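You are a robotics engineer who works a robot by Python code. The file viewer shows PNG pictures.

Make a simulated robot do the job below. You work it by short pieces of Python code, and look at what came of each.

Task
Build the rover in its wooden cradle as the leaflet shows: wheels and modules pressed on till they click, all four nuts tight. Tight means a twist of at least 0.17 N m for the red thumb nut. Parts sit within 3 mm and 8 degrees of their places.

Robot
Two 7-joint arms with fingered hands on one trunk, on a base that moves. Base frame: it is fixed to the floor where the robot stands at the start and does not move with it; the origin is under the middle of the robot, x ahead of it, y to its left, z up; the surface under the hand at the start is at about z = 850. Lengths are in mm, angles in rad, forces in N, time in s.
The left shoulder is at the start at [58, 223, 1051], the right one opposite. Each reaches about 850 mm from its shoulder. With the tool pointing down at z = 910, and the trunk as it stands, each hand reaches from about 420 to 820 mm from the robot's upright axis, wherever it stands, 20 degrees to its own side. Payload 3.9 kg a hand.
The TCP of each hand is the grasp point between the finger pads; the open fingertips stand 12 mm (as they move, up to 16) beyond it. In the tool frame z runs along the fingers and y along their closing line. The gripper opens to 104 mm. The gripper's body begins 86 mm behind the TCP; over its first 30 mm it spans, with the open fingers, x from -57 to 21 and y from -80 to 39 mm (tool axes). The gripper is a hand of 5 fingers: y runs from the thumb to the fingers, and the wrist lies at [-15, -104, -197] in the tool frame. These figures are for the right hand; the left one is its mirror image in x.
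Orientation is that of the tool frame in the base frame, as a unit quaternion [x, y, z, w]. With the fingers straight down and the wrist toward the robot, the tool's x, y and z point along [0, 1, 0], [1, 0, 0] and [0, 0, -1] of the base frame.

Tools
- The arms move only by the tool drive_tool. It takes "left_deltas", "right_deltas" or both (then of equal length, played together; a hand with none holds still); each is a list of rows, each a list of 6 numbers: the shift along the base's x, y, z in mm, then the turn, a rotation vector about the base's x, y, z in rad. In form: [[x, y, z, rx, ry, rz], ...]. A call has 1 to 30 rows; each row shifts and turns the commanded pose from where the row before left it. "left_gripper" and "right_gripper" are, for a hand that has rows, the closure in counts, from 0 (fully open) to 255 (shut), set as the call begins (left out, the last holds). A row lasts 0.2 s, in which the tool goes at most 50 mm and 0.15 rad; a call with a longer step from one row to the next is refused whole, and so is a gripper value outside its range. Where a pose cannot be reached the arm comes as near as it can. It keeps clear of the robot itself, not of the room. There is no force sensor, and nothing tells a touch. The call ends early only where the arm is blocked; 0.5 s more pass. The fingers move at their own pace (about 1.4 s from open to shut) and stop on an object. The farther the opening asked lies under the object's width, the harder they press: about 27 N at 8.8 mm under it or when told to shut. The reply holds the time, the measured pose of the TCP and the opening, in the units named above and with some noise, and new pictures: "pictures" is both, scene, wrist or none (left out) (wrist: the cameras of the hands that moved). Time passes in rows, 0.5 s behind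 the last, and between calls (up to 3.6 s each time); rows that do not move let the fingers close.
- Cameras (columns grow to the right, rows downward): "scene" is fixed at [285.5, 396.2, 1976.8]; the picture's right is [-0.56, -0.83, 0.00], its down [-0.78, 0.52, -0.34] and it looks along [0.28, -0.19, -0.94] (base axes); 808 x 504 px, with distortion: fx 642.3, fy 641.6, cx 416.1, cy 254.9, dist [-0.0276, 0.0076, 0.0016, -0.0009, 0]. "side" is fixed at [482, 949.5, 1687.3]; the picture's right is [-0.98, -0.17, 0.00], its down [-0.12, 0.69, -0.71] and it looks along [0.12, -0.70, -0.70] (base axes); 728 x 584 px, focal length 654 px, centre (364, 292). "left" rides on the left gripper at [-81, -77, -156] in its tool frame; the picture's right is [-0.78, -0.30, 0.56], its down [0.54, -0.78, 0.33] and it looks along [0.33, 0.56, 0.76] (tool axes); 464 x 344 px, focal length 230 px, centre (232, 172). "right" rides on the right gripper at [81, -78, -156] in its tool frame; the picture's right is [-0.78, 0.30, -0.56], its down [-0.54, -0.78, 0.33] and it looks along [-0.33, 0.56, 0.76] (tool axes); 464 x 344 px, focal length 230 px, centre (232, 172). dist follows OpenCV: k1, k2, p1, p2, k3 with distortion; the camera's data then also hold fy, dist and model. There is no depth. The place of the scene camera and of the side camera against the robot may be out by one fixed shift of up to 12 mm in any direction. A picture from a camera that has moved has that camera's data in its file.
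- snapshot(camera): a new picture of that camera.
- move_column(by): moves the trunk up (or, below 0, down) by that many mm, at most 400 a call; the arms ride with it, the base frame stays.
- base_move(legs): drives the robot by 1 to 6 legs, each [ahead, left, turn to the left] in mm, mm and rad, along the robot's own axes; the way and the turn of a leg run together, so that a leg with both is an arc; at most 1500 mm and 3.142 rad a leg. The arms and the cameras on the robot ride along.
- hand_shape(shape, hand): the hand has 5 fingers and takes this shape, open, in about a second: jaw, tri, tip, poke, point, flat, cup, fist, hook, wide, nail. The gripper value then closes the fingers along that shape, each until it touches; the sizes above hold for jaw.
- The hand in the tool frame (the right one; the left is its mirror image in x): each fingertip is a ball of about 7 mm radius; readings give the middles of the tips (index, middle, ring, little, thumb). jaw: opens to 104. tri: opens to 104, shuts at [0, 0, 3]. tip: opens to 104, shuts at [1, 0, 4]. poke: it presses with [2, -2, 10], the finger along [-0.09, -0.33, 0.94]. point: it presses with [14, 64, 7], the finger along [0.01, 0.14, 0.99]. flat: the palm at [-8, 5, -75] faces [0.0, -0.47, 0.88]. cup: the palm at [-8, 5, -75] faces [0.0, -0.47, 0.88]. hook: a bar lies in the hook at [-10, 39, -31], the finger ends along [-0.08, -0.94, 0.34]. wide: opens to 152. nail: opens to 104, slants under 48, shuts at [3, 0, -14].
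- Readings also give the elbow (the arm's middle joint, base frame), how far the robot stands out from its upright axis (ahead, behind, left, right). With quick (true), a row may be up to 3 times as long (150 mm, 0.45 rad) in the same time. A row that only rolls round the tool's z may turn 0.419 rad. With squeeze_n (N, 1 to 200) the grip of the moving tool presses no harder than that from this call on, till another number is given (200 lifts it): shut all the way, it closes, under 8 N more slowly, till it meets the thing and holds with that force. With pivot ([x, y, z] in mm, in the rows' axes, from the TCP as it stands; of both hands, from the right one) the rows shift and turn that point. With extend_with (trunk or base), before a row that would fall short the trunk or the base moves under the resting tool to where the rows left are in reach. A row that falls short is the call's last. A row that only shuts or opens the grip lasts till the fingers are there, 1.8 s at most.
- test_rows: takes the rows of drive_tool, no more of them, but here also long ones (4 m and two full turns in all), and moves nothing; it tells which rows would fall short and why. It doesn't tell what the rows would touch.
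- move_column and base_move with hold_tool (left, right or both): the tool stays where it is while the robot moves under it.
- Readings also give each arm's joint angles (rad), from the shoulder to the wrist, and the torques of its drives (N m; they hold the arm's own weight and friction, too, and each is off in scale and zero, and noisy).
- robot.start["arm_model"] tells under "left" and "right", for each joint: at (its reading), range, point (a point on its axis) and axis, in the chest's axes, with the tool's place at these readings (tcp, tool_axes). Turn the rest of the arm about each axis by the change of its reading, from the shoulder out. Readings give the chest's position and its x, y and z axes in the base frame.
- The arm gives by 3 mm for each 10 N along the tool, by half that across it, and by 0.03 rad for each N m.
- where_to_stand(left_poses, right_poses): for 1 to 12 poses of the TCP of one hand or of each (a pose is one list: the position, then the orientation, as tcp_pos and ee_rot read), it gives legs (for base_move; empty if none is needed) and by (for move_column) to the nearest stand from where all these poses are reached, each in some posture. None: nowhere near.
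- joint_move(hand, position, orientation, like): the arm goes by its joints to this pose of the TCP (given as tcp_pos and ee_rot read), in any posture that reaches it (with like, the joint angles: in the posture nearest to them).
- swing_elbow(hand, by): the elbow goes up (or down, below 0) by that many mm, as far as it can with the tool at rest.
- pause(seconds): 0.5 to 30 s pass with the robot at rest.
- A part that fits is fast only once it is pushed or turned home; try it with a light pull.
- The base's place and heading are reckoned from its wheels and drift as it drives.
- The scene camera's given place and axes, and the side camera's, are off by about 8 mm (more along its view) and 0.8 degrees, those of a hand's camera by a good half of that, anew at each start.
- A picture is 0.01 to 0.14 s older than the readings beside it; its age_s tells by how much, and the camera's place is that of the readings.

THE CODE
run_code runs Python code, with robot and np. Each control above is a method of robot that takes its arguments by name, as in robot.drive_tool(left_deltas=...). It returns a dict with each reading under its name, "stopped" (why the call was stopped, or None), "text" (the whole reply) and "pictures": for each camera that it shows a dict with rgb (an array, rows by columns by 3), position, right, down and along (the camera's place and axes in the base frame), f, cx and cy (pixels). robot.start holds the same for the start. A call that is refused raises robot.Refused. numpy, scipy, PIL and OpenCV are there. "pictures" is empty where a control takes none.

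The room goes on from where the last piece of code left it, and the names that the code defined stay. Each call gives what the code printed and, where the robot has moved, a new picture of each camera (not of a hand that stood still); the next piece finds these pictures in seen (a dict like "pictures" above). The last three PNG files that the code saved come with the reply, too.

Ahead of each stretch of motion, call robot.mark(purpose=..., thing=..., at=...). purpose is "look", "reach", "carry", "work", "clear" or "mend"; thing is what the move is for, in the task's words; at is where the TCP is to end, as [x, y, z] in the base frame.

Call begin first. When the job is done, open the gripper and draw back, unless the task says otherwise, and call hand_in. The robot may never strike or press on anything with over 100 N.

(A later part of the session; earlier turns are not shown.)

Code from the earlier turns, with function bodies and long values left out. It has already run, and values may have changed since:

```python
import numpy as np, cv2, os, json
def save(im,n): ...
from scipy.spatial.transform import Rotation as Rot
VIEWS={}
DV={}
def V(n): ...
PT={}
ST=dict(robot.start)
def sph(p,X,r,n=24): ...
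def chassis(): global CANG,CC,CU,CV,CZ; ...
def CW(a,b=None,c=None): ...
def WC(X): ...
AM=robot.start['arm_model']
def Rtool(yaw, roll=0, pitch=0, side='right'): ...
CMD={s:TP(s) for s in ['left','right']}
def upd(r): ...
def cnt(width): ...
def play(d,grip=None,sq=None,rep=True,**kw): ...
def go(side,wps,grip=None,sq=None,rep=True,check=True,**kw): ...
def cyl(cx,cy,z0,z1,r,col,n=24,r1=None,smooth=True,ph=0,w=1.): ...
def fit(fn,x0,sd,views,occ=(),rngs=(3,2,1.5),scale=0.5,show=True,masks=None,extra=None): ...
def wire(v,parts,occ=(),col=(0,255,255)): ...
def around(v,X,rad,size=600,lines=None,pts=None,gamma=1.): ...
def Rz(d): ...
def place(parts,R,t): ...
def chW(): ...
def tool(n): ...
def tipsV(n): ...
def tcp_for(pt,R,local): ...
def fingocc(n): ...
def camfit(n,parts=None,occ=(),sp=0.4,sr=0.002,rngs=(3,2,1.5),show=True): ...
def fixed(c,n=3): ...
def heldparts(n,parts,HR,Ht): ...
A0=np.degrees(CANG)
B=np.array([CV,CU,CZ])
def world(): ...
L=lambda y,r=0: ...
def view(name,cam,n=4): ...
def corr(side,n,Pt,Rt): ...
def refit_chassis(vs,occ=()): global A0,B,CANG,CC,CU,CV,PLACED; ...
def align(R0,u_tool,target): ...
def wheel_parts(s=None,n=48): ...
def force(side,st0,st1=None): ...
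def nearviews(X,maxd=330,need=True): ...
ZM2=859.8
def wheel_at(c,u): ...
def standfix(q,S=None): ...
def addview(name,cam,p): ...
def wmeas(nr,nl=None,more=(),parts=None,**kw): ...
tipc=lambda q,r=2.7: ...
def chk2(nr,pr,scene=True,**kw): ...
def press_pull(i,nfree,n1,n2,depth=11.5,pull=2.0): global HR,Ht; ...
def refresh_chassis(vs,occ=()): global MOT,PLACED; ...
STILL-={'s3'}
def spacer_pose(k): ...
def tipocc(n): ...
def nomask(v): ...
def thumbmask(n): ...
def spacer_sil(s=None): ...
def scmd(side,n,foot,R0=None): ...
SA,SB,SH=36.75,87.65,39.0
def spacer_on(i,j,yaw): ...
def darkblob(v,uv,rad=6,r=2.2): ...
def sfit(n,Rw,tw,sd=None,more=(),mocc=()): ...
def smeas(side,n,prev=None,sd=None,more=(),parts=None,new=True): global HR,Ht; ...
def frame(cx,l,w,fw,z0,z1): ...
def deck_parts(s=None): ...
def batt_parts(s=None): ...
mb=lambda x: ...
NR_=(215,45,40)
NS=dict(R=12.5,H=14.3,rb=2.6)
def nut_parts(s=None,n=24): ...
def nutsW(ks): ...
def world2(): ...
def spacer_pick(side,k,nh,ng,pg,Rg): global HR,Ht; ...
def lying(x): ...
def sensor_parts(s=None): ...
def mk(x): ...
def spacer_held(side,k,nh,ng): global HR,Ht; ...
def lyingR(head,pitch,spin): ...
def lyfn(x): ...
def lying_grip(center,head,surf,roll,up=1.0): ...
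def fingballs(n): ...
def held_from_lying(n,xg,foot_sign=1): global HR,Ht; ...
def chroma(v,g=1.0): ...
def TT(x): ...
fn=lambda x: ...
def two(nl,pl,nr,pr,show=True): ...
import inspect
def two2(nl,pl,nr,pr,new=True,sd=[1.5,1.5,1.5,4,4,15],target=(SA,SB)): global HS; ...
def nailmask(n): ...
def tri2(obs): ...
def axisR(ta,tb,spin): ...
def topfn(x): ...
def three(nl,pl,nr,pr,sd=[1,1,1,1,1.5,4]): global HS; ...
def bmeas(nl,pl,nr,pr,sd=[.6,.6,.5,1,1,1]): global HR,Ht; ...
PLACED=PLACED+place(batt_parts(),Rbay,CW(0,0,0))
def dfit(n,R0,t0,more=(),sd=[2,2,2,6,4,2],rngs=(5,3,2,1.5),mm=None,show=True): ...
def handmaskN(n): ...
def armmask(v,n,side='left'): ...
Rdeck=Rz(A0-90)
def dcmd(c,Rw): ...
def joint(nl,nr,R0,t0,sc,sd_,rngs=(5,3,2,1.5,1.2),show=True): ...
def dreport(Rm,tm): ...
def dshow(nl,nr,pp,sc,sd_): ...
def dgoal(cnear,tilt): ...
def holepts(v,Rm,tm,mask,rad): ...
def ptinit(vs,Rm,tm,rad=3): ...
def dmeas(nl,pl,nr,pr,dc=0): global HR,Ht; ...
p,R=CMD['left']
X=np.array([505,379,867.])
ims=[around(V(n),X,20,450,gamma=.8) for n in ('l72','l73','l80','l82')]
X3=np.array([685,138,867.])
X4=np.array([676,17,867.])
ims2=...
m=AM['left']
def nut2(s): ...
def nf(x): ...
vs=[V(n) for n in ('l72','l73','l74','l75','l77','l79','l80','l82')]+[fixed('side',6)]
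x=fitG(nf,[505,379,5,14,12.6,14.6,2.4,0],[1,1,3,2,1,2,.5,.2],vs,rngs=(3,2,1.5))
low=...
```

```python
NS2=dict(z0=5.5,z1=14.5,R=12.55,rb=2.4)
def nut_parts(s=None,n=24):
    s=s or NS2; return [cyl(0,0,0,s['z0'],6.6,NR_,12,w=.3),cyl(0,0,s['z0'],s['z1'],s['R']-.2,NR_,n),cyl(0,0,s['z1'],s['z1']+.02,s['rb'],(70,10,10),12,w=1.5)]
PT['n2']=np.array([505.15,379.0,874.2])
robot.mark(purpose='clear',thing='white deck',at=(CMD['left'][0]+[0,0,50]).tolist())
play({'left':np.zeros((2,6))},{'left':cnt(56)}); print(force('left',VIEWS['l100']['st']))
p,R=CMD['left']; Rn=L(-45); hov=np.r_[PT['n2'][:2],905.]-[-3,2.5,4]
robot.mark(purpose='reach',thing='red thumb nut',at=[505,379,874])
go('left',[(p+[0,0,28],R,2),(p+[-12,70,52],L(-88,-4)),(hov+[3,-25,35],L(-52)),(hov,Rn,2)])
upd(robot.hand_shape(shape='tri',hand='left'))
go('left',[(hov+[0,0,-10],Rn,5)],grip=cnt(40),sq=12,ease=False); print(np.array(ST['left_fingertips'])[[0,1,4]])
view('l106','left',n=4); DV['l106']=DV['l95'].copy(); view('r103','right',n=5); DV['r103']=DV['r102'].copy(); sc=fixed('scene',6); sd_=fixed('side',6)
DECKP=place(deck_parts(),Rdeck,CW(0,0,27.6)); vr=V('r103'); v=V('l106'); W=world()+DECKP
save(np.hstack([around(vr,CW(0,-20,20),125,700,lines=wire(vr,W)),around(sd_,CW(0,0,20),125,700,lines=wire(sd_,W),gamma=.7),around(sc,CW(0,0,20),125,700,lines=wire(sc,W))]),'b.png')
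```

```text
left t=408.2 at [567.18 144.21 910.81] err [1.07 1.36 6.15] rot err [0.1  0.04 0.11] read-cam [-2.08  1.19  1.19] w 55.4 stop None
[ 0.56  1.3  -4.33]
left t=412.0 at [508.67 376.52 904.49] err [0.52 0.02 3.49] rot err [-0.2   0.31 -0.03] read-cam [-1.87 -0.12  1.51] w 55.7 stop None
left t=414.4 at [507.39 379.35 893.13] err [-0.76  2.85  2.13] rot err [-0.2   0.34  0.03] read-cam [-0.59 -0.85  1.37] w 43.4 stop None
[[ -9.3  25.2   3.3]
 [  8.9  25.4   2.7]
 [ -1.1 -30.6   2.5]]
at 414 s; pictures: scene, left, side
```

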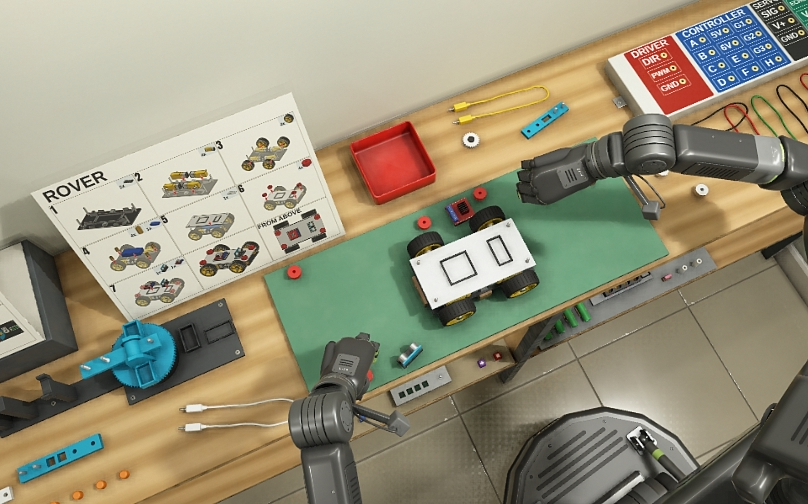

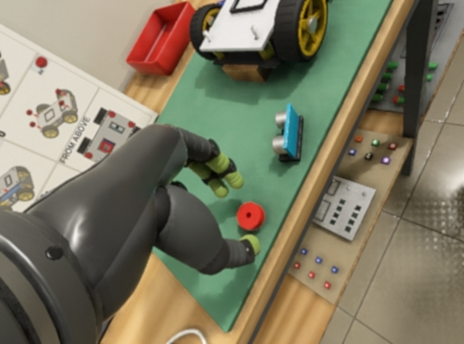

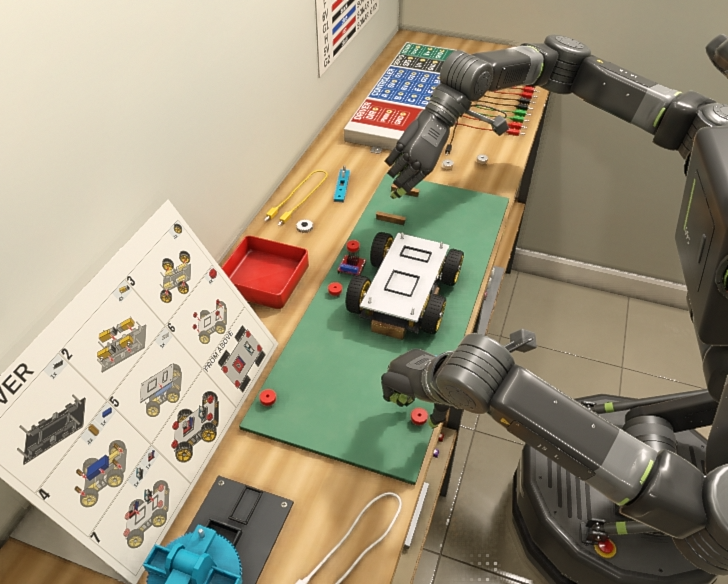

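```python
vr=camfit('r103',parts=chW()+PLACED[:24],occ=DECKP+PLACED[24:],sp=1.5,sr=0.004)
def dT(x): return Rdeck@Rot.from_rotvec(np.radians(x[3:])).as_matrix(),CW(*x[:3])
xd=fit(lambda x:place(deck_parts(),*dT(x)),[0,0,27.8,0,0,0],[1,1,2,1,1,1],[vr,sc,sd_],occ=world(),rngs=(2,1.5,1.2)); dreport(*dT(xd)); DECKP=place(deck_parts(),*dT(xd))
print(len(PLACED),[len(p.v) for p in PLACED[24:]])
for k in range(4):
    pts=np.vstack([p.v for p in PLACED[24+5*k:29+5*k]]); c=pts.mean(0); u=np.linalg.svd(pts-c)[2][2]; print(WC(c),B@u)
W=world()+DECKP
save(np.hstack([around(vr,CW(0,-20,20),125,660,lines=wire(vr,W)),around(sd_,CW(0,0,20),125,660,lines=wire(sd_,W),gamma=.7),around(sc,CW(0,0,20),125,660,lines=wire(sc,W))]),'b.png')
```

```text
camfit r103 259 med 0.45 tool shift [ 0.2  -1.87  0.52]
fit [ 0.35  1.   26.86  0.08  0.11 -0.36] sd [0.04 0.06 0.06 0.11 0.05 0.04] [(953, 0.18), (814, 0.17), (662, 0.2)]
centre [ 0.35  1.   26.86] tilt a,b [-0.08 -0.11] yaw -0.36
NR [-0.18  1.24 22.04]  FR [-0.18  0.78 22.15]  NL [ 0.91  1.23 22.37]  FL [ 0.9   0.78 22.48]  
57 [48, 48, 48, 48, 48, 48, 48, 48, 48, 48, 48, 48, 48, 48, 48, 48, 48, 48, 48, 48, 12, 12, 32, 12, 12, 32, 12, 12, 32, 12, 12, 32, 8]
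[ 66.32 -60.63   9.65] [-0.99  0.02  0.12]
[66.39 61.67  9.49] [-0.99  0.    0.1 ]
[-66.5 -61.7   9.6] [0.99 0.   0.1 ]
[-66.5  61.7   9.6] [0.99 0.   0.1 ]
at 414 s; pictures: b.png
```

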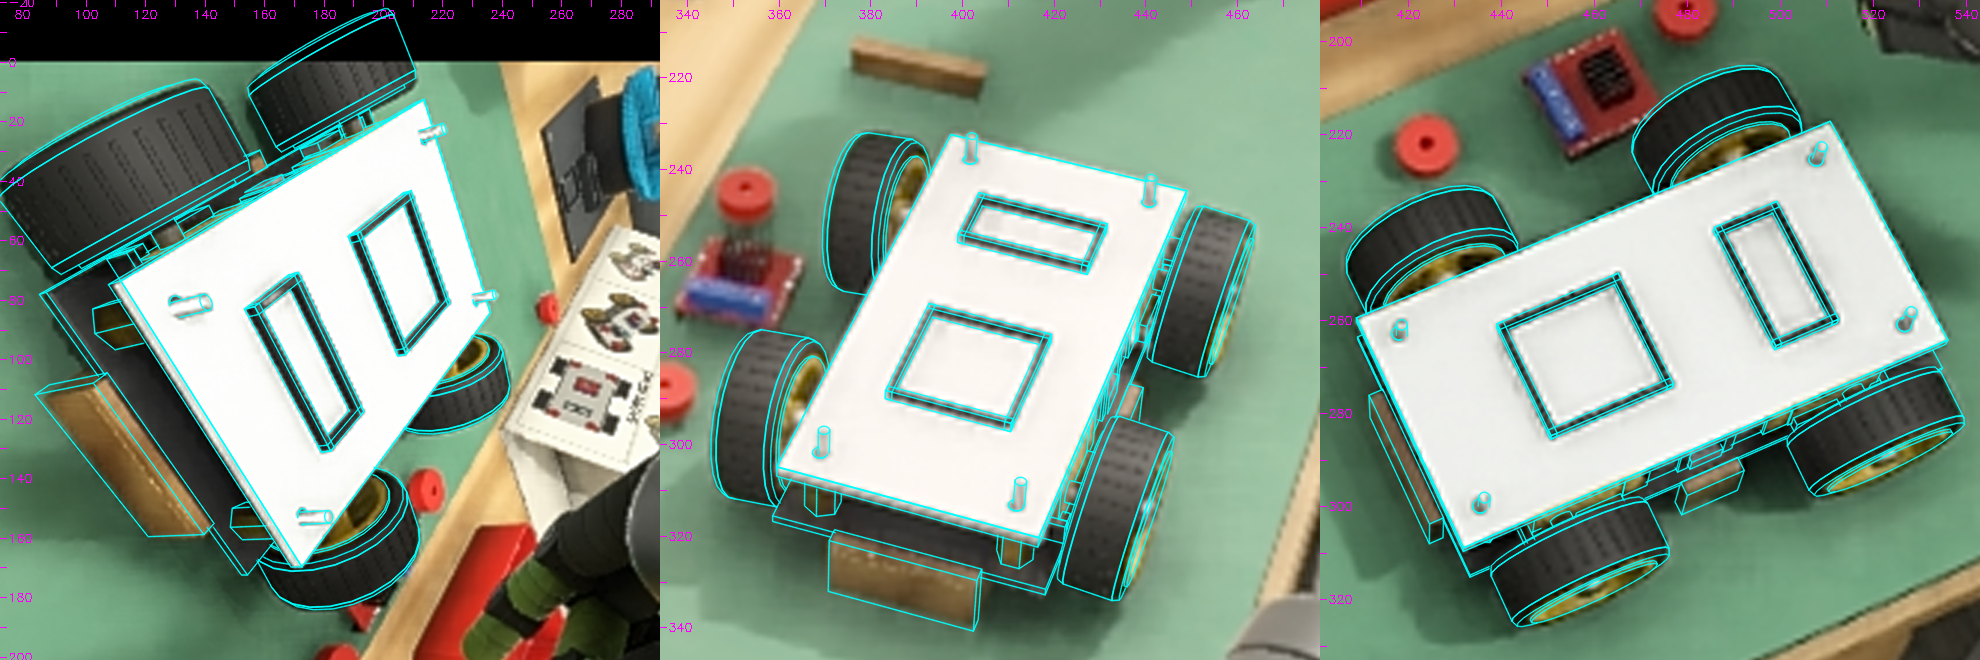

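```python
DV['r103']=DV['r102'].copy(); vr=V('r103')
xd=fit(lambda x:place(deck_parts(),*dT(x)),[0,0,27.8,0,0,0],[1,1,2,1,1,1],[vr,sc,sd_],occ=world(),rngs=(2,1.5,1.2)); dreport(*dT(xd))
xd2=fit(lambda x:place(deck_parts(),*dT(x)),[0,0,27.8,0,0,0],[1,1,2,1,1,1],[sc,sd_],occ=world(),rngs=(2,1.5,1.2)); dreport(*dT(xd2))
DECKP=place(deck_parts(),*dT(xd)); PLACED=PLACED[:56]+DECKP
v=camfit('l106',parts=world2(),occ=fingocc('l106'),sp=2,sr=0.004); T=tipsV('l106')
def nutfn(x): R=Rot.from_rotvec(np.radians([x[3],x[4],0])).as_matrix(); return place(nut_parts(),R,np.array(x[:3])+[0,0,10]-10*R[:,2])
xq=fit(nutfn,[*PT['n2'][:2],ZM2,0,0],[1.5,1.5,.3,.1,.1],[v],occ=fingocc('l106')); print(tool('l106')[0]-CMD['left'][0],T[[0,1,4]])
save(np.hstack([around(v,PT['n2'],45,700,lines=wire(v,nutfn(xq))+[sph(v,T[0],6.5),sph(v,T[1],6.5),sph(v,T[4],8.3)]),around(v,CW(0,90,10),80,700,lines=wire(v,world()),gamma=.7)]),'b.png')
```

```text
fit [-0.59  0.92 26.93  0.06  0.68 -0.17] sd [0.05 0.07 0.08 0.12 0.05 0.05] [(826, 0.4), (795, 0.32), (630, 0.35)]
centre [-0.59  0.92 26.93] tilt a,b [-0.06 -0.68] yaw -0.17
NR [-0.84  1.09 21.26]  FR [-0.84  0.87 21.33]  NL [-0.33  1.08 23.33]  FL [-0.33  0.86 23.41]  
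fit [-0.01  1.23 27.26 -0.08 -0.03 -0.41] sd [0.09 0.12 0.21 0.23 0.1  0.07] [(807, 0.15), (662, 0.19)]
centre [-0.01  1.23 27.26] tilt a,b [0.08 0.03] yaw -0.41
NR [-0.64  1.49 22.76]  FR [-0.65  0.97 22.66]  NL [ 0.6   1.49 22.67]  FL [ 0.6   0.97 22.57]  
camfit l106 720 med 0.29 tool shift [-1.97 -2.45  5.07]
fit [505.33 378.92 859.78   0.    -0.  ] sd [0.29 0.22 0.3  0.1  0.1 ] [(56, 0.21)]
[-3.46  2.69  7.2 ] [[516.03 354.86 894.74]
 [528.98 367.64 895.33]
 [482.17 399.96 895.9 ]]
at 414 s; pictures: b.png
```

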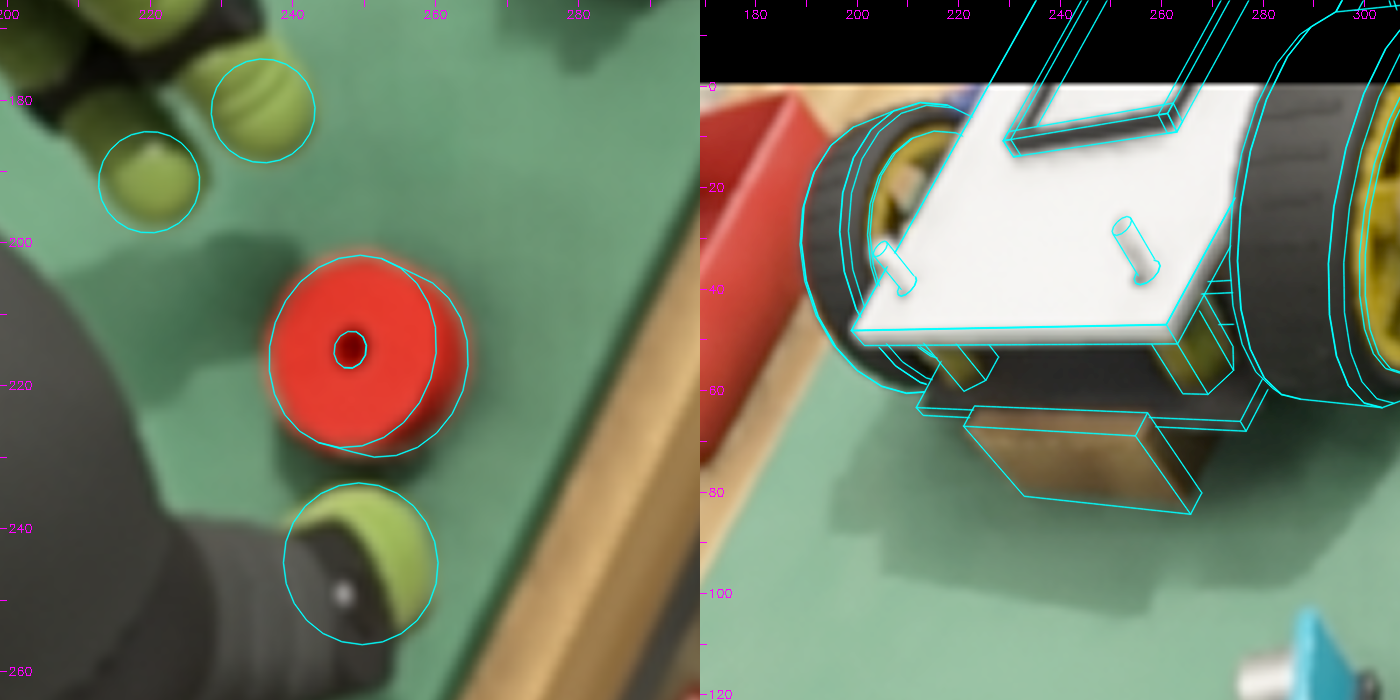

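```python
DECKP=place(deck_parts(),*dT(xd2)); PLACED=PLACED[:56]+DECKP
Rn=L(-45); pg=tcp_for([505.25,379.0,875.0],Rn,[-0.4,-0.6,2.9]); pc,Rc=corr('left','l106',pg,Rn); print(pc)
go('left',[(pc+[0,0,5],Rc,2),(pc,Rc,2)],grip=cnt(34),ease=False); print(np.array(ST['left_fingertips'])[[0,1,4]],force('left',VIEWS['l106']['st']))
view('l107','left',n=4); DV['l107']=DV['l106'].copy(); v=camfit('l107',parts=world2(),occ=fingocc('l107'),sp=2,sr=0.004); T=tipsV('l107'); sd_=fixed('side',6); sc=fixed('scene',6)
print(T[[0,1,4]]-[505.2,379,ZM2])
ln=lambda v_:wire(v_,nutfn(xq))+[sph(v_,T[0],6.5),sph(v_,T[1],6.5),sph(v_,T[4],8.3)]
save(np.hstack([around(v_,PT['n2'],40,650,lines=ln(v_),gamma=.8) for v_ in (v,sd_,sc)]),'b.png')
```

```text
[509.41 376.17 870.7 ]
left t=415.7 at [507.74 376.74 872.86] err [-1.67  0.56  2.16] rot err [-0.31  0.25 -0.26] read-cam [-0.14 -1.14  1.44] w 33.2 stop None
[[ -8.   23.6   3.7]
 [  8.8  23.3   3.6]
 [ -0.4 -25.2   2.7]] [-1.87  0.16  1.4 ]
camfit l107 598 med 0.25 tool shift [-1.53 -0.6   3.68]
[[ 11.16 -23.03  13.25]
 [ 22.9  -11.02  13.18]
 [-17.72  17.04  13.91]]
at 416 s; pictures: scene, left, side, b.png
```

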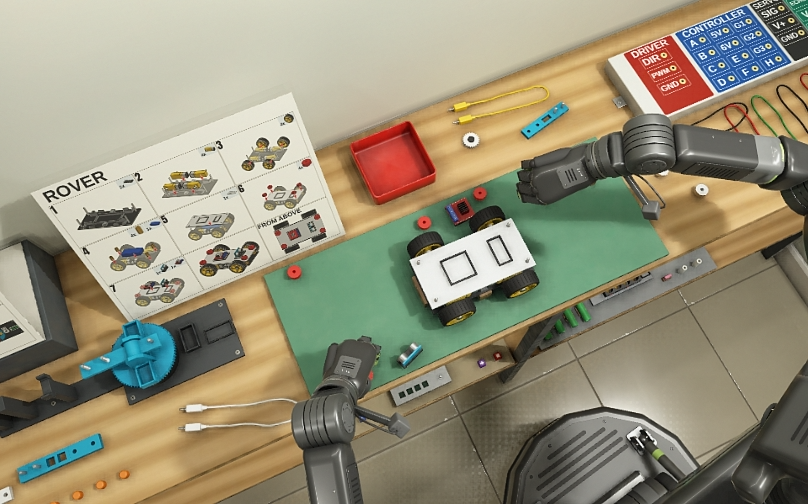

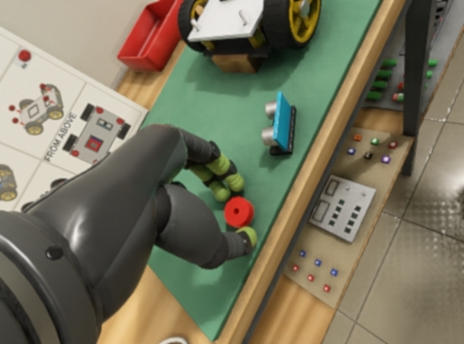

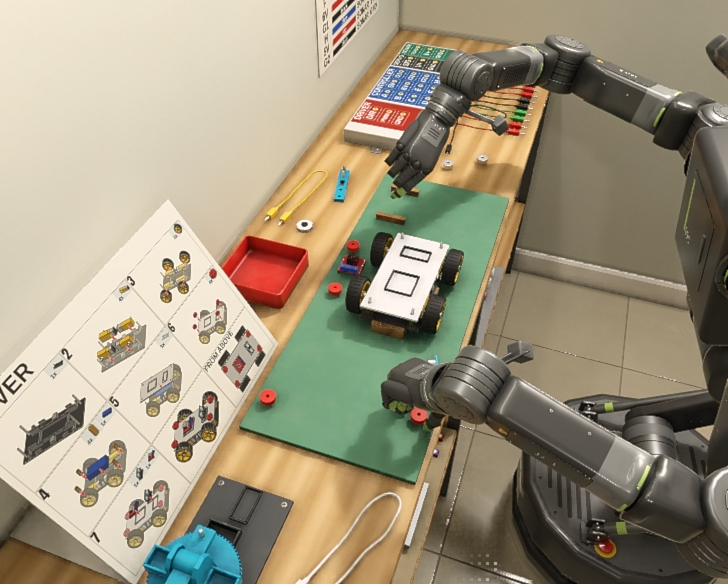

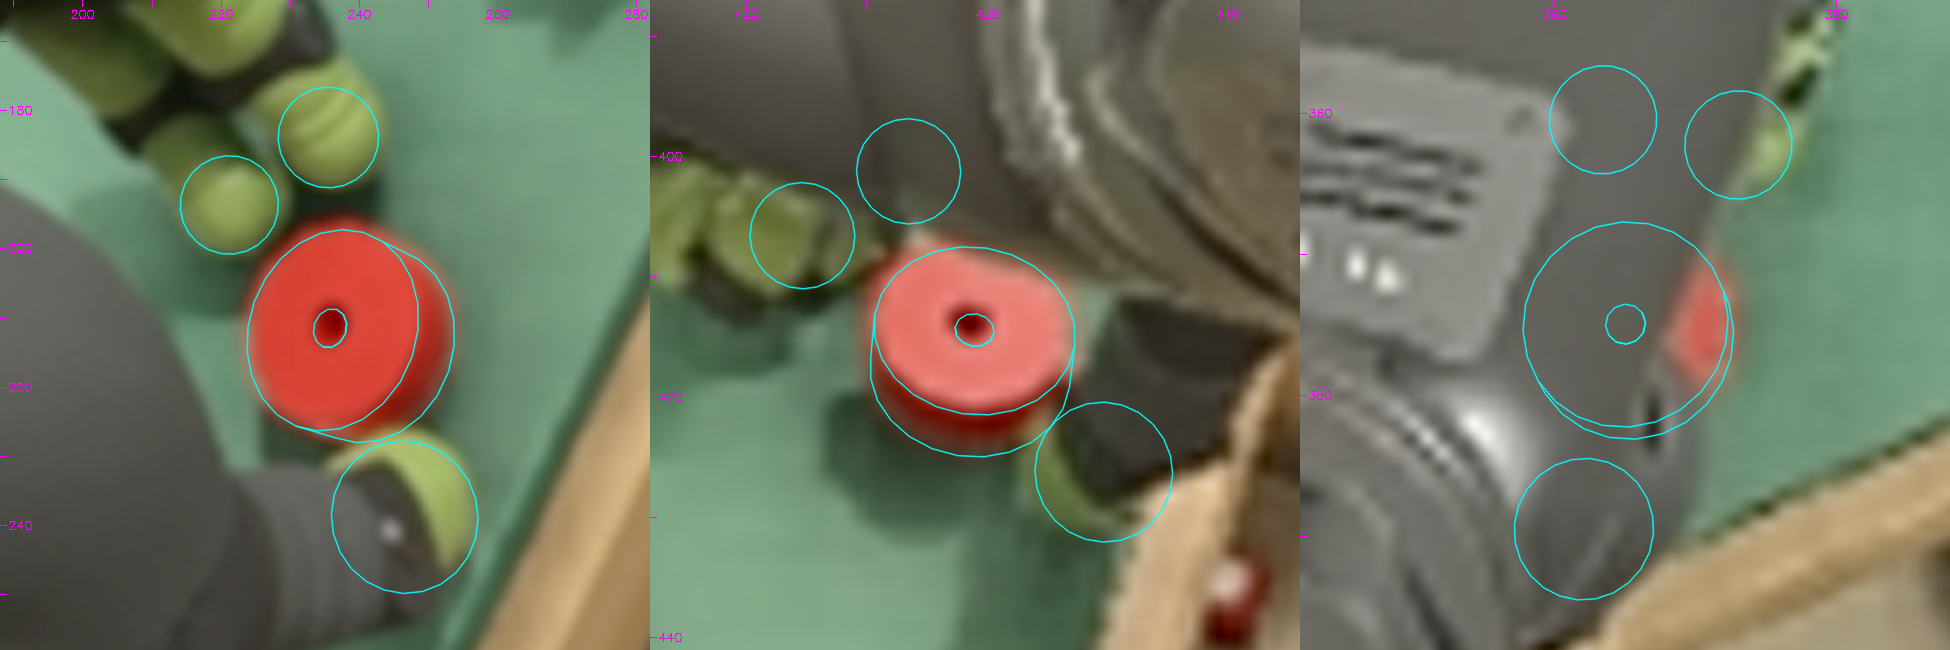

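```python
p,R=CMD['left']
go('left',[(p+[0.3,0.3,-1.8],R,1)],ease=False); print(force('left',VIEWS['l106']['st']))
play({'left':np.zeros((5,6))},{'left':255},sq=12); print(np.array(ST['left_fingertips'])[[0,1,4]],force('left',VIEWS['l106']['st']))
view('l108','left',n=4); DV['l108']=DV['l107'].copy(); STILL.discard('n2'); v=camfit('l108',parts=world2(),occ=fingocc('l108'),sp=2,sr=0.004); T=tipsV('l108'); sd_=fixed('side',6)
xq=fit(nutfn,[505.3,379,ZM2,0,0],[1.5,1.5,.3,2,2],[v],occ=fingocc('l108'))
print(T[[0,1,4]]-xq[:3]); p,R=tool('l108'); HR=R.T@np.eye(3); Ht=R.T@(xq[:3]-p); print(Ht)
ln=lambda v_:wire(v_,nutfn(xq))+[sph(v_,T[0],6.5),sph(v_,T[1],6.5),sph(v_,T[4],8.3)]
save(np.hstack([around(v_,PT['n2'],35,650,lines=ln(v_),gamma=.8) for v_ in (v,sd_)]),'b.png')
```

```text
left t=416.2 at [509.49 377.66 872.23] err [-0.22  1.19  3.32] rot err [-0.36  0.27 -0.29] read-cam [-1.59 -0.36  1.37] w 33.4 stop None
[-1.1   0.    1.55]
left t=418.6 at [509.5  377.53 872.23] err [-0.22  1.05  3.33] rot err [-0.37  0.27 -0.3 ] read-cam [-1.6  -0.43  1.37] w 16.5 stop None
[[ -9.8  15.5   4. ]
 [  9.   14.1   4.4]
 [  0.6 -17.    2.8]] [-1.81  0.32  2.11]
camfit l108 560 med 0.25 tool shift [-2.11 -0.87  2.32]
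fit [506.37 377.01 859.82   0.57  -0.25] sd [0.39 0.35 0.3  1.96 1.82] [(32, 0.18)]
[[  4.21 -16.02  10.93]
 [ 16.6   -1.82  10.33]
 [-11.24  14.41  11.8 ]]
[-1.42  1.07 14.75]
at 419 s; pictures: scene, left, side, b.png
```

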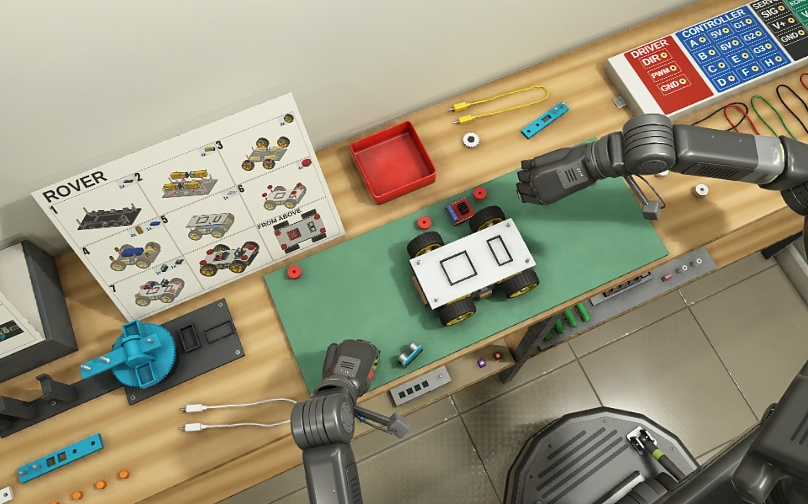

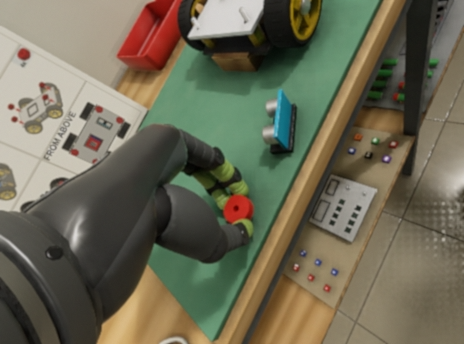

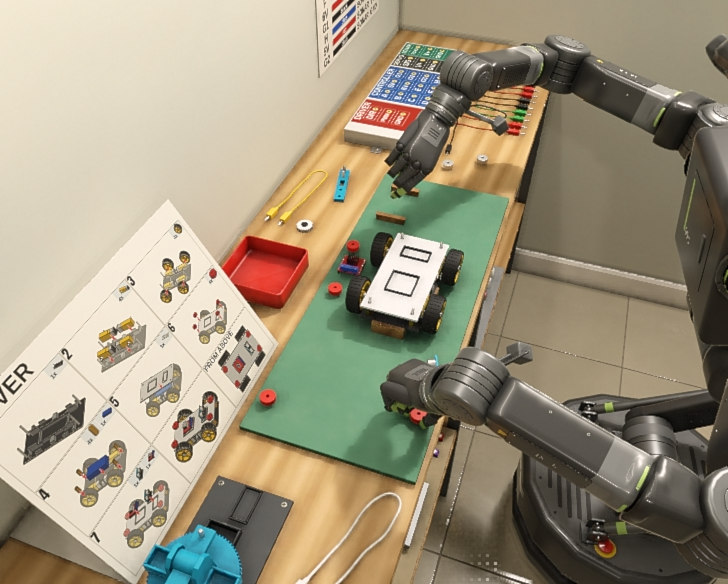

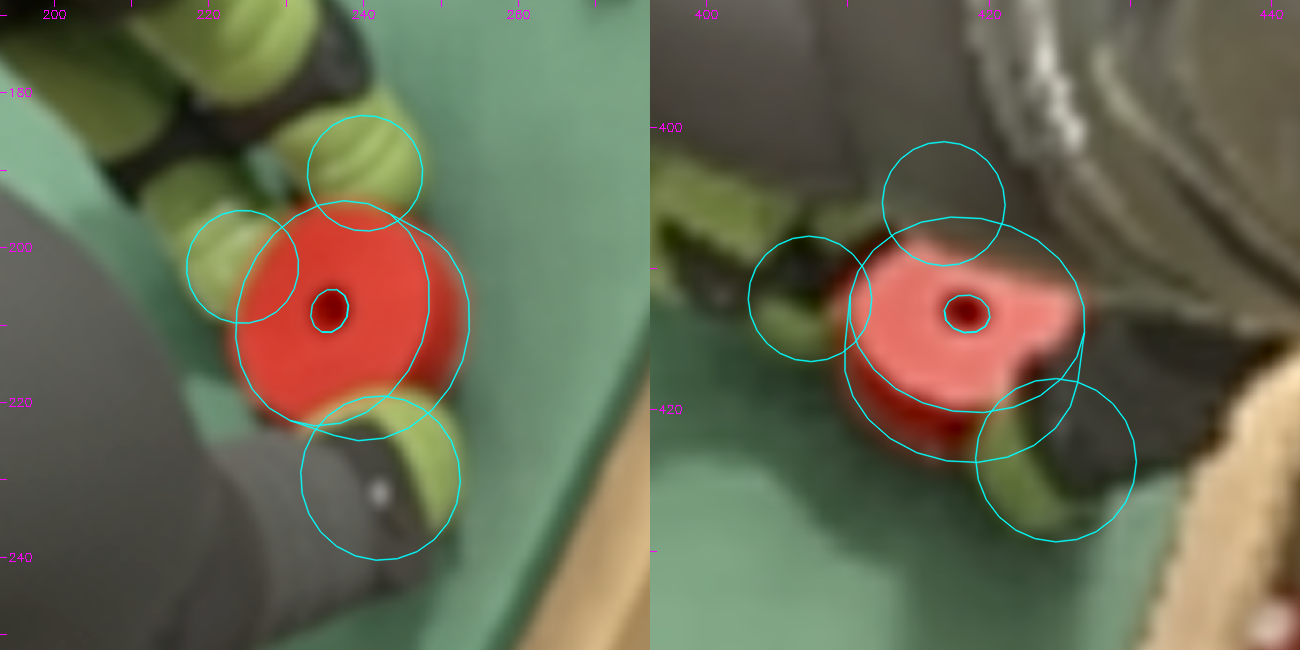

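```python
def ncmd(n,side,foot,yaw):
    R=align(Rtool(yaw,0,0,side),HR[:,2],CZ); return np.array(foot)-R@Ht,R
robot.mark(purpose='carry',thing='red thumb nut to near-left stud',at=CW(-SA,SB,50).tolist())
pt,Rt=ncmd(None,'left',CW(-SA,SB+.7,46),-32); pc=pt-np.array([-3,3.5,4.5]); p,R=CMD['left']
go('left',[(p+[0,0,6],R,1.5),(p+[3,-15,55],R),(pc+[-4,25,16],Rt),(pc,Rt,2.5)])
def nmeas(side,n,prev,nr=None,pr=None,ij=(-1,1),sd=[1.5,1.5,1.0,4,4],fx=True):
    global HR,Ht
    view(n,side,n=5); DV[n]=DV[prev].copy(); hp=heldparts(n,nut_parts(),HR,Ht)
    v=camfit(n,parts=world(),occ=fingocc(n)+hp,sp=2,sr=0.003); more=[]; mm=[]
    if nr:
        o='right' if side=='left' else 'left'; view(nr,o,n=5); DV[nr]=DV[pr].copy(); vo=camfit(nr,parts=world(),occ=fingocc(n)+hp,sp=1.5,sr=0.003); more=[vo]; mm=[None]
    fxs=[fixed('side',6),fixed('scene',6)]
    if fx: more+=fxs; mm+=[palmmask(q,n,side) for q in fxs]
    p,R=tool(n); Rw=R@HR; mid=p+R@Ht+10*Rw[:,2]
    def TT(x): Rm=Rot.from_rotvec(np.radians(np.r_[x[3:],0]@B)).as_matrix()@Rw; return Rm,mid+x[:3]@B-10*Rm[:,2]
    fn=lambda x:place(nut_parts(),*TT(x))
    x=fit(fn,np.zeros(5),sd,[v]+more,occ=fingocc(n)+world(),masks=[None]+mm,rngs=(3,2,1.5)); Rm,tm=TT(x); HR=R.T@Rm; Ht=R.T@(tm-p)
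    print('foot',WC(tm)-[ij[0]*SA,ij[1]*SB,0],'tilt',np.degrees(B@Rm[:,2])[:2],'tool-cmd',B@(p-CMD[side][0]),'in hand',Ht,'w',ST[side+'_width'])
    ln=lambda v_:wire(v_,fn(x))+wire(v_,chW()+DECKP,fn(x),col=(255,0,255)); vs=([v]+([vo] if nr else [])+fxs)[:3]
    save(np.vstack([np.hstack([around(v_,tm+[0,0,3],30,500,lines=ln(v_),gamma=.8) for v_ in vs]),np.hstack([around(v_,tm+[0,0,3],30,500,gamma=.8) for v_ in vs])]),'b.png'); return Rm,tm
def palmmask(v,n,side):
    p,R=tool(n); m=nomask(v); sg=1 if side=='left' else -1
    def cap(A,Bb,r): cv2.fillConvexPoly(m,cv2.convexHull(np.vstack([sph(v,A,r),sph(v,Bb,r)]).round().astype(np.int32)),1)
    W=lambda *q:p+R@np.array([sg*q[0],q[1],q[2]])
    cap(W(17,10,-80),W(17,-60,-130),42); cap(W(17,-60,-130),W(15,-104,-197),42); cap(W(0,-35,-25),W(0,-45,-80),14); cap(W(0,30,-25),W(0,40,-80),18); cap(W(25,25,-36),W(45,25,-45),12); cap(W(15,-104,-197),np.array(VIEWS[n]['st'][side+'_elbow']),50)
    return m
Rm,tm=nmeas('left','l109','l105','r104','r102'); print(np.array(ST['left_fingertips'])[[0,1,4]])
```

```text
left t=421.0 at [541.86 210.74 944.18] err [-0.31  1.1   3.8 ] rot err [-0.07 -0.09 -0.2 ] read-cam [-2.06  0.16  1.12] w 16.5 stop None
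camfit l109 1394 med 0.27 tool shift [-1.96 -0.4   2.1 ]
camfit r104 1508 med 0.29 tool shift [-0.05 -1.17  0.91]
fit [ 0.08  0.73  0.83  2.14 -0.85] sd [0.34 0.28 0.26 1.87 2.4 ] [(30, 0.11), (42, 0.27), (33, 0.13)]
foot [ 0.67  1.43 48.24] tilt [-0.64 -2.01] tool-cmd [-3.04  2.61  5.9 ] in hand [-0.33  0.86 13.89] w 16.5
[[ -8.7  15.4   4.3]
 [  9.7  12.8   2.6]
 [  0.6 -17.    2.8]]
at 421 s; pictures: scene, left, side, b.png
```

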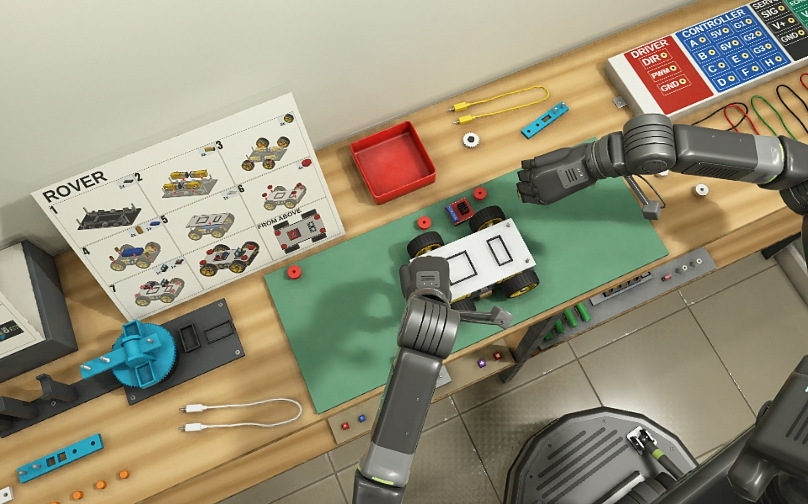

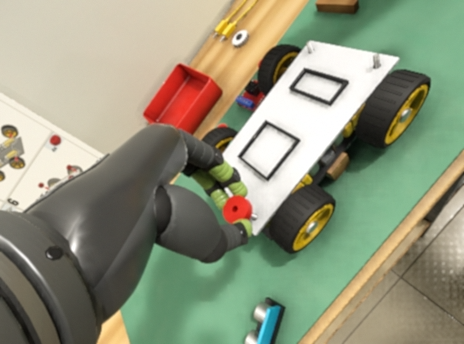

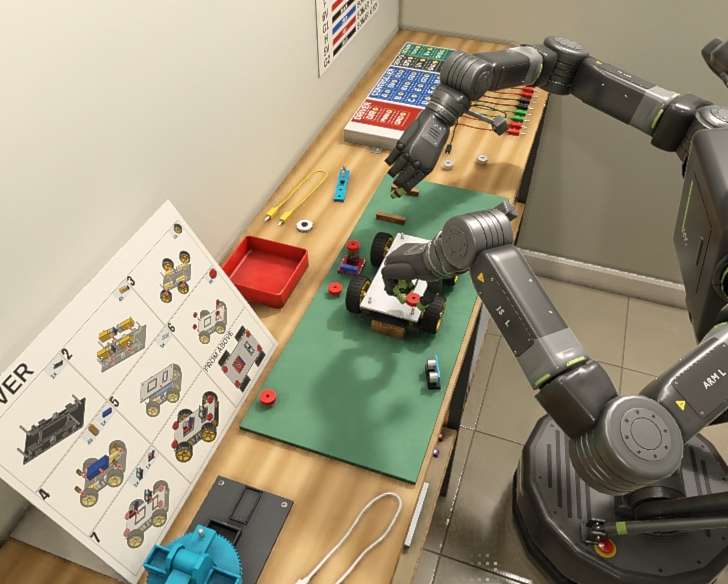

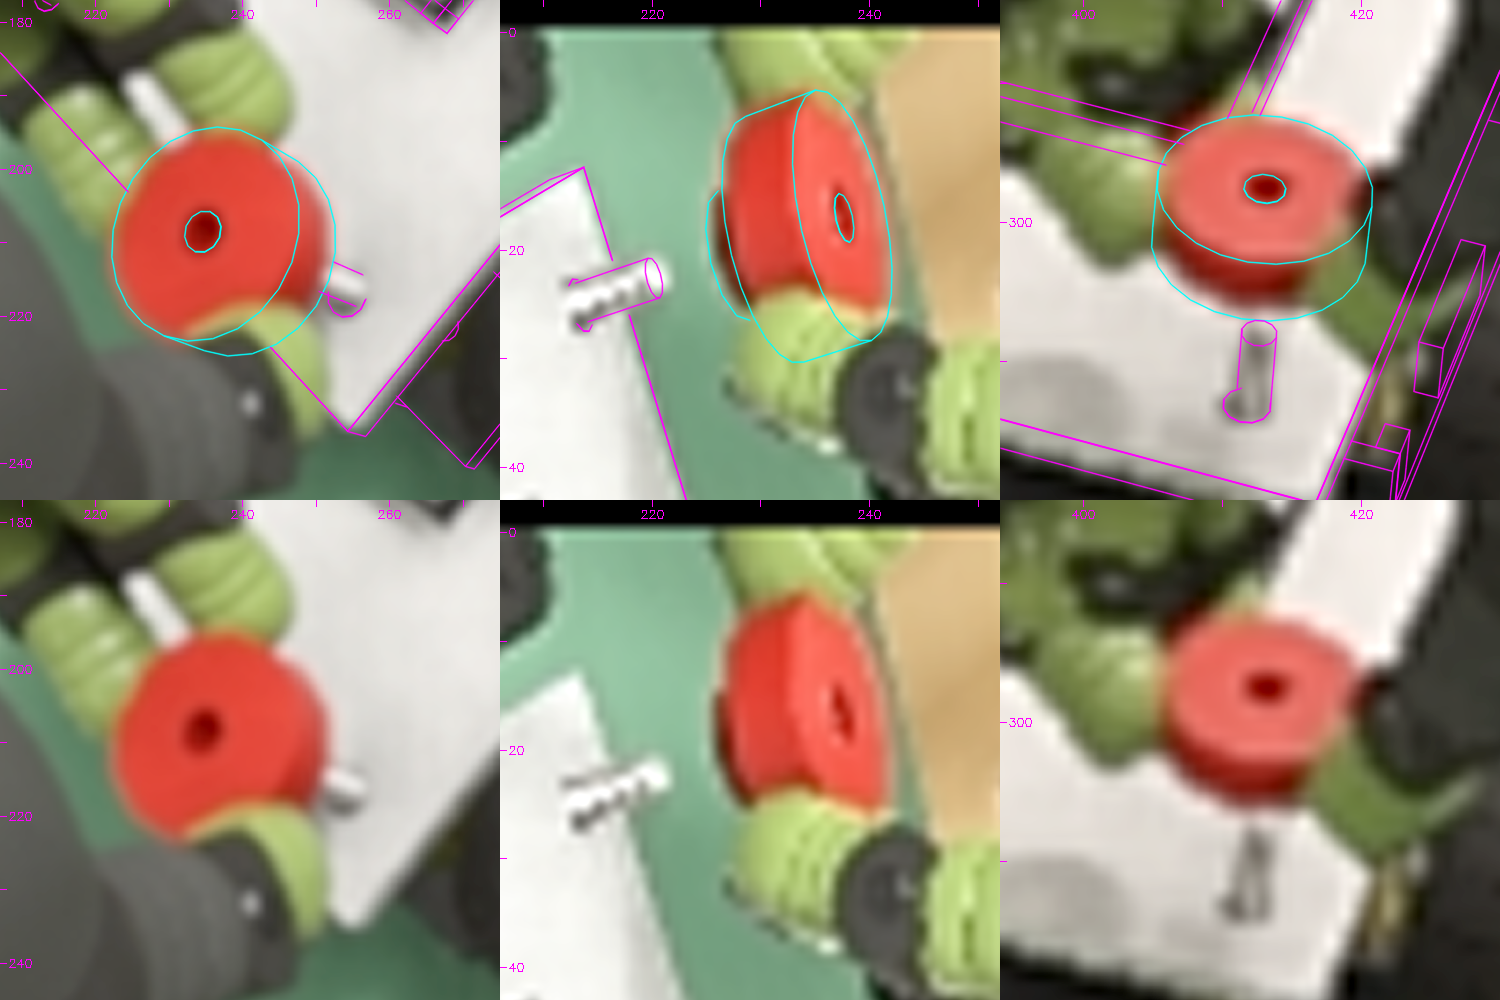

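```python
def chshift(x,parts): D=Rz(x[2]); return [p.tf(D,CC+np.r_[x[:2],0]@B-D@CC) for p in parts]
CP=[p for p in chW() if p.w>0]+PLACED[:56]
hp=heldparts('l109',nut_parts(),HR,Ht)
for vs,mm in (([sc,sd_],None),([V('l109')],None),([V('r104')],None)):
    fit(lambda x:chshift(x,CP),[0,0,0],[1,1,1],vs,occ=DECKP+hp+fingocc('l109'),rngs=(2,1.5))
```

```text
fit [-0.07  0.15 -0.27] sd [0.1  0.14 0.08] [(432, 0.37), (407, 0.38)]
fit [ 0.23 -0.06 -0.34] sd [0.1  0.1  0.06] [(438, 0.46)]
fit [-0.21  0.89 -0.  ] sd [0.08 0.12 0.07] [(594, 0.51)]
at 421 s; pictures: none, as the robot has not moved
```

```python
def setch(x):
    global CC,CANG,CU,CV,B,A0,PLACED
    keep=PLACED[56:]; PLACED=chshift(x,PLACED[:56])+keep
    CC=CC+np.r_[x[:2],0]@B; CANG+=np.radians(x[2]); A0=np.degrees(CANG)
    CV=np.array([np.cos(CANG),np.sin(CANG),0]); CU=np.array([-np.sin(CANG),np.cos(CANG),0]); B=np.array([CV,CU,CZ])
setch([0,0.3,-0.28]); print(WC(tm)-[-SA,SB,0])
Rt=align(tool('l109')[1],HR[:,2],(CZ+Rm[:,2])/np.linalg.norm(CZ+Rm[:,2])); pt=CW(-SA,SB,41.5)-Rt@Ht; pc,Rc=corr('left','l109',pt,Rt)
go('left',[(pc+[0,0,2],Rc,2),(pc,Rc,1)],ease=False)
Rm,tm=nmeas('left','l110','l109','r105','r104',sd=[.7,.7,.5,2,2]); print(force('left',VIEWS['l109']['st']))
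```

```text
[ 0.24  0.95 48.24]
left t=421.8 at [542.13 209.15 937.43] err [0.24 0.19 3.8 ] rot err [-0.05  0.09 -0.23] read-cam [-2.73 -0.75  1.67] w 16.5 stop None
camfit l110 1384 med 0.26 tool shift [-1.92  0.55  2.01]
camfit r105 1510 med 0.27 tool shift [-0.17 -1.22  1.01]
fit [-0.02  0.02 -0.02  0.38 -0.24] sd [0.28 0.26 0.24 1.46 1.65] [(31, 0.12), (42, 0.3), (31, 0.12)]
foot [ 0.56  0.22 41.39] tilt [-0.4  -1.37] tool-cmd [-2.47  2.74  5.81] in hand [-0.24  0.84 13.91] w 16.5
[-1.37 -0.02 -0.39]
at 422 s; pictures: scene, left, side, b.png
```

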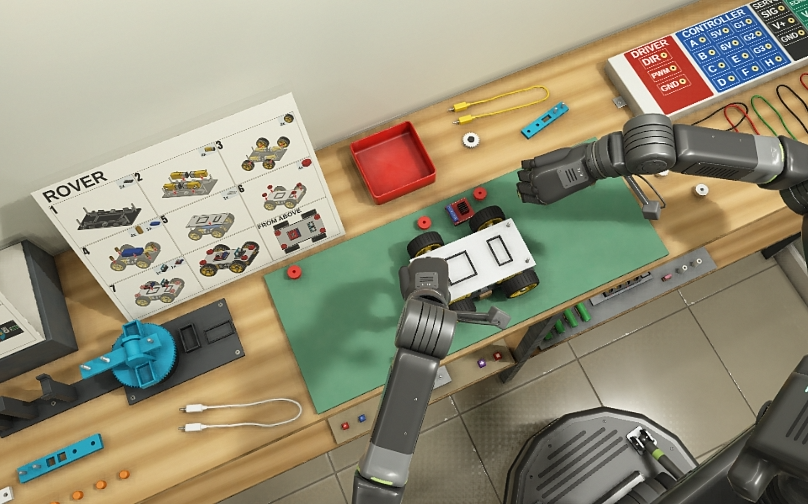

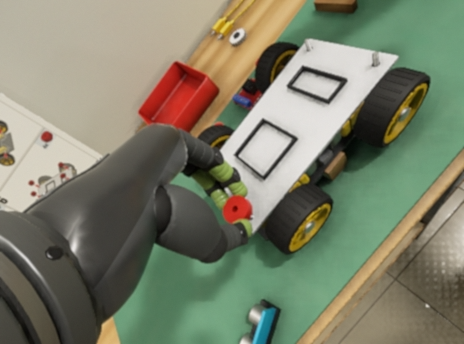

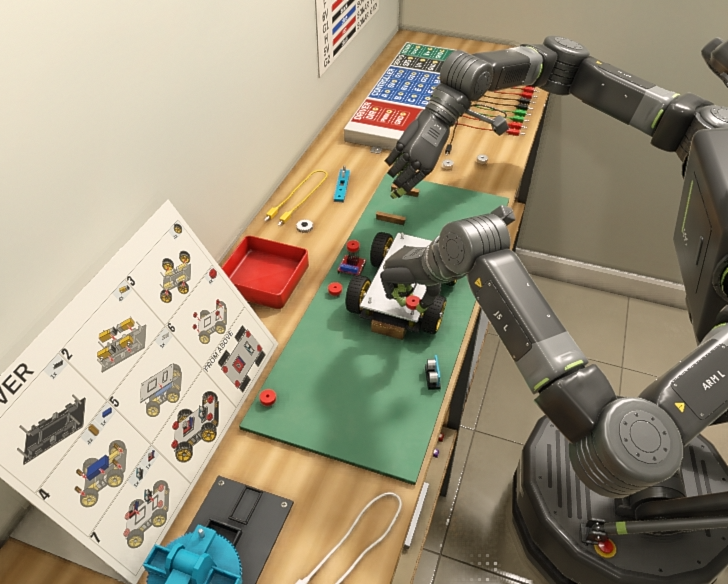

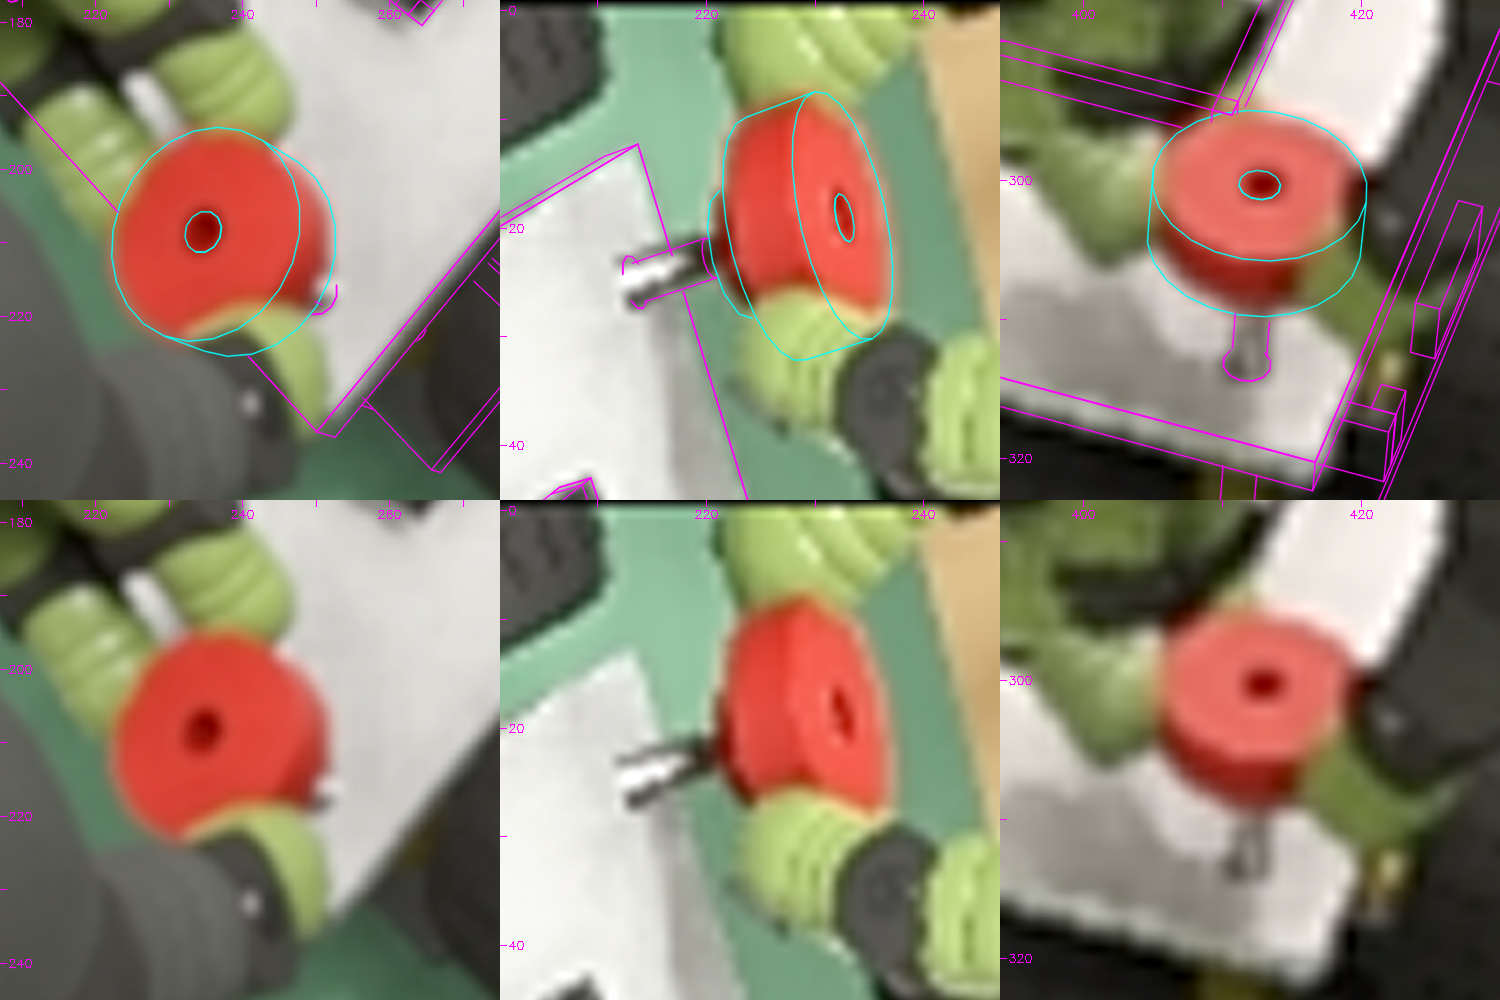

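```python
p,R=CMD['left']
go('left',[(p+np.array([-0.4,-0.1,-6])@B,R,3)],ease=False)
Rm,tm=nmeas('left','l111','l110','r106','r105',sd=[.7,.7,1,2,2]); print(force('left',VIEWS['l109']['st']),np.array(ST['left_fingertips'])[[0,1,4]])
```

```text
left t=422.9 at [541.7  208.97 931.81] err [0.22 0.04 4.18] rot err [ 0.01  0.17 -0.21] read-cam [-1.9   0.63  0.89] w 16.5 stop None
camfit l111 1427 med 0.25 tool shift [-2.11  0.66  1.44]
camfit r106 1481 med 0.26 tool shift [0.06 0.24 0.87]
fit [ 0.19  0.11 -0.23  0.01  0.02] sd [0.29 0.27 0.28 1.5  1.64] [(32, 0.12), (41, 0.12), (30, 0.12)]
foot [ 0.15  0.17 34.96] tilt [-0.37 -1.43] tool-cmd [-2.67  2.66  5.62] in hand [-0.06  0.97 14.14] w 16.5
[-1.83  1.19  1.27] [[ -8.7  15.4   4.3]
 [  9.7  12.8   2.6]
 [  0.6 -17.    2.8]]
at 423 s; pictures: scene, left, side, b.png
```

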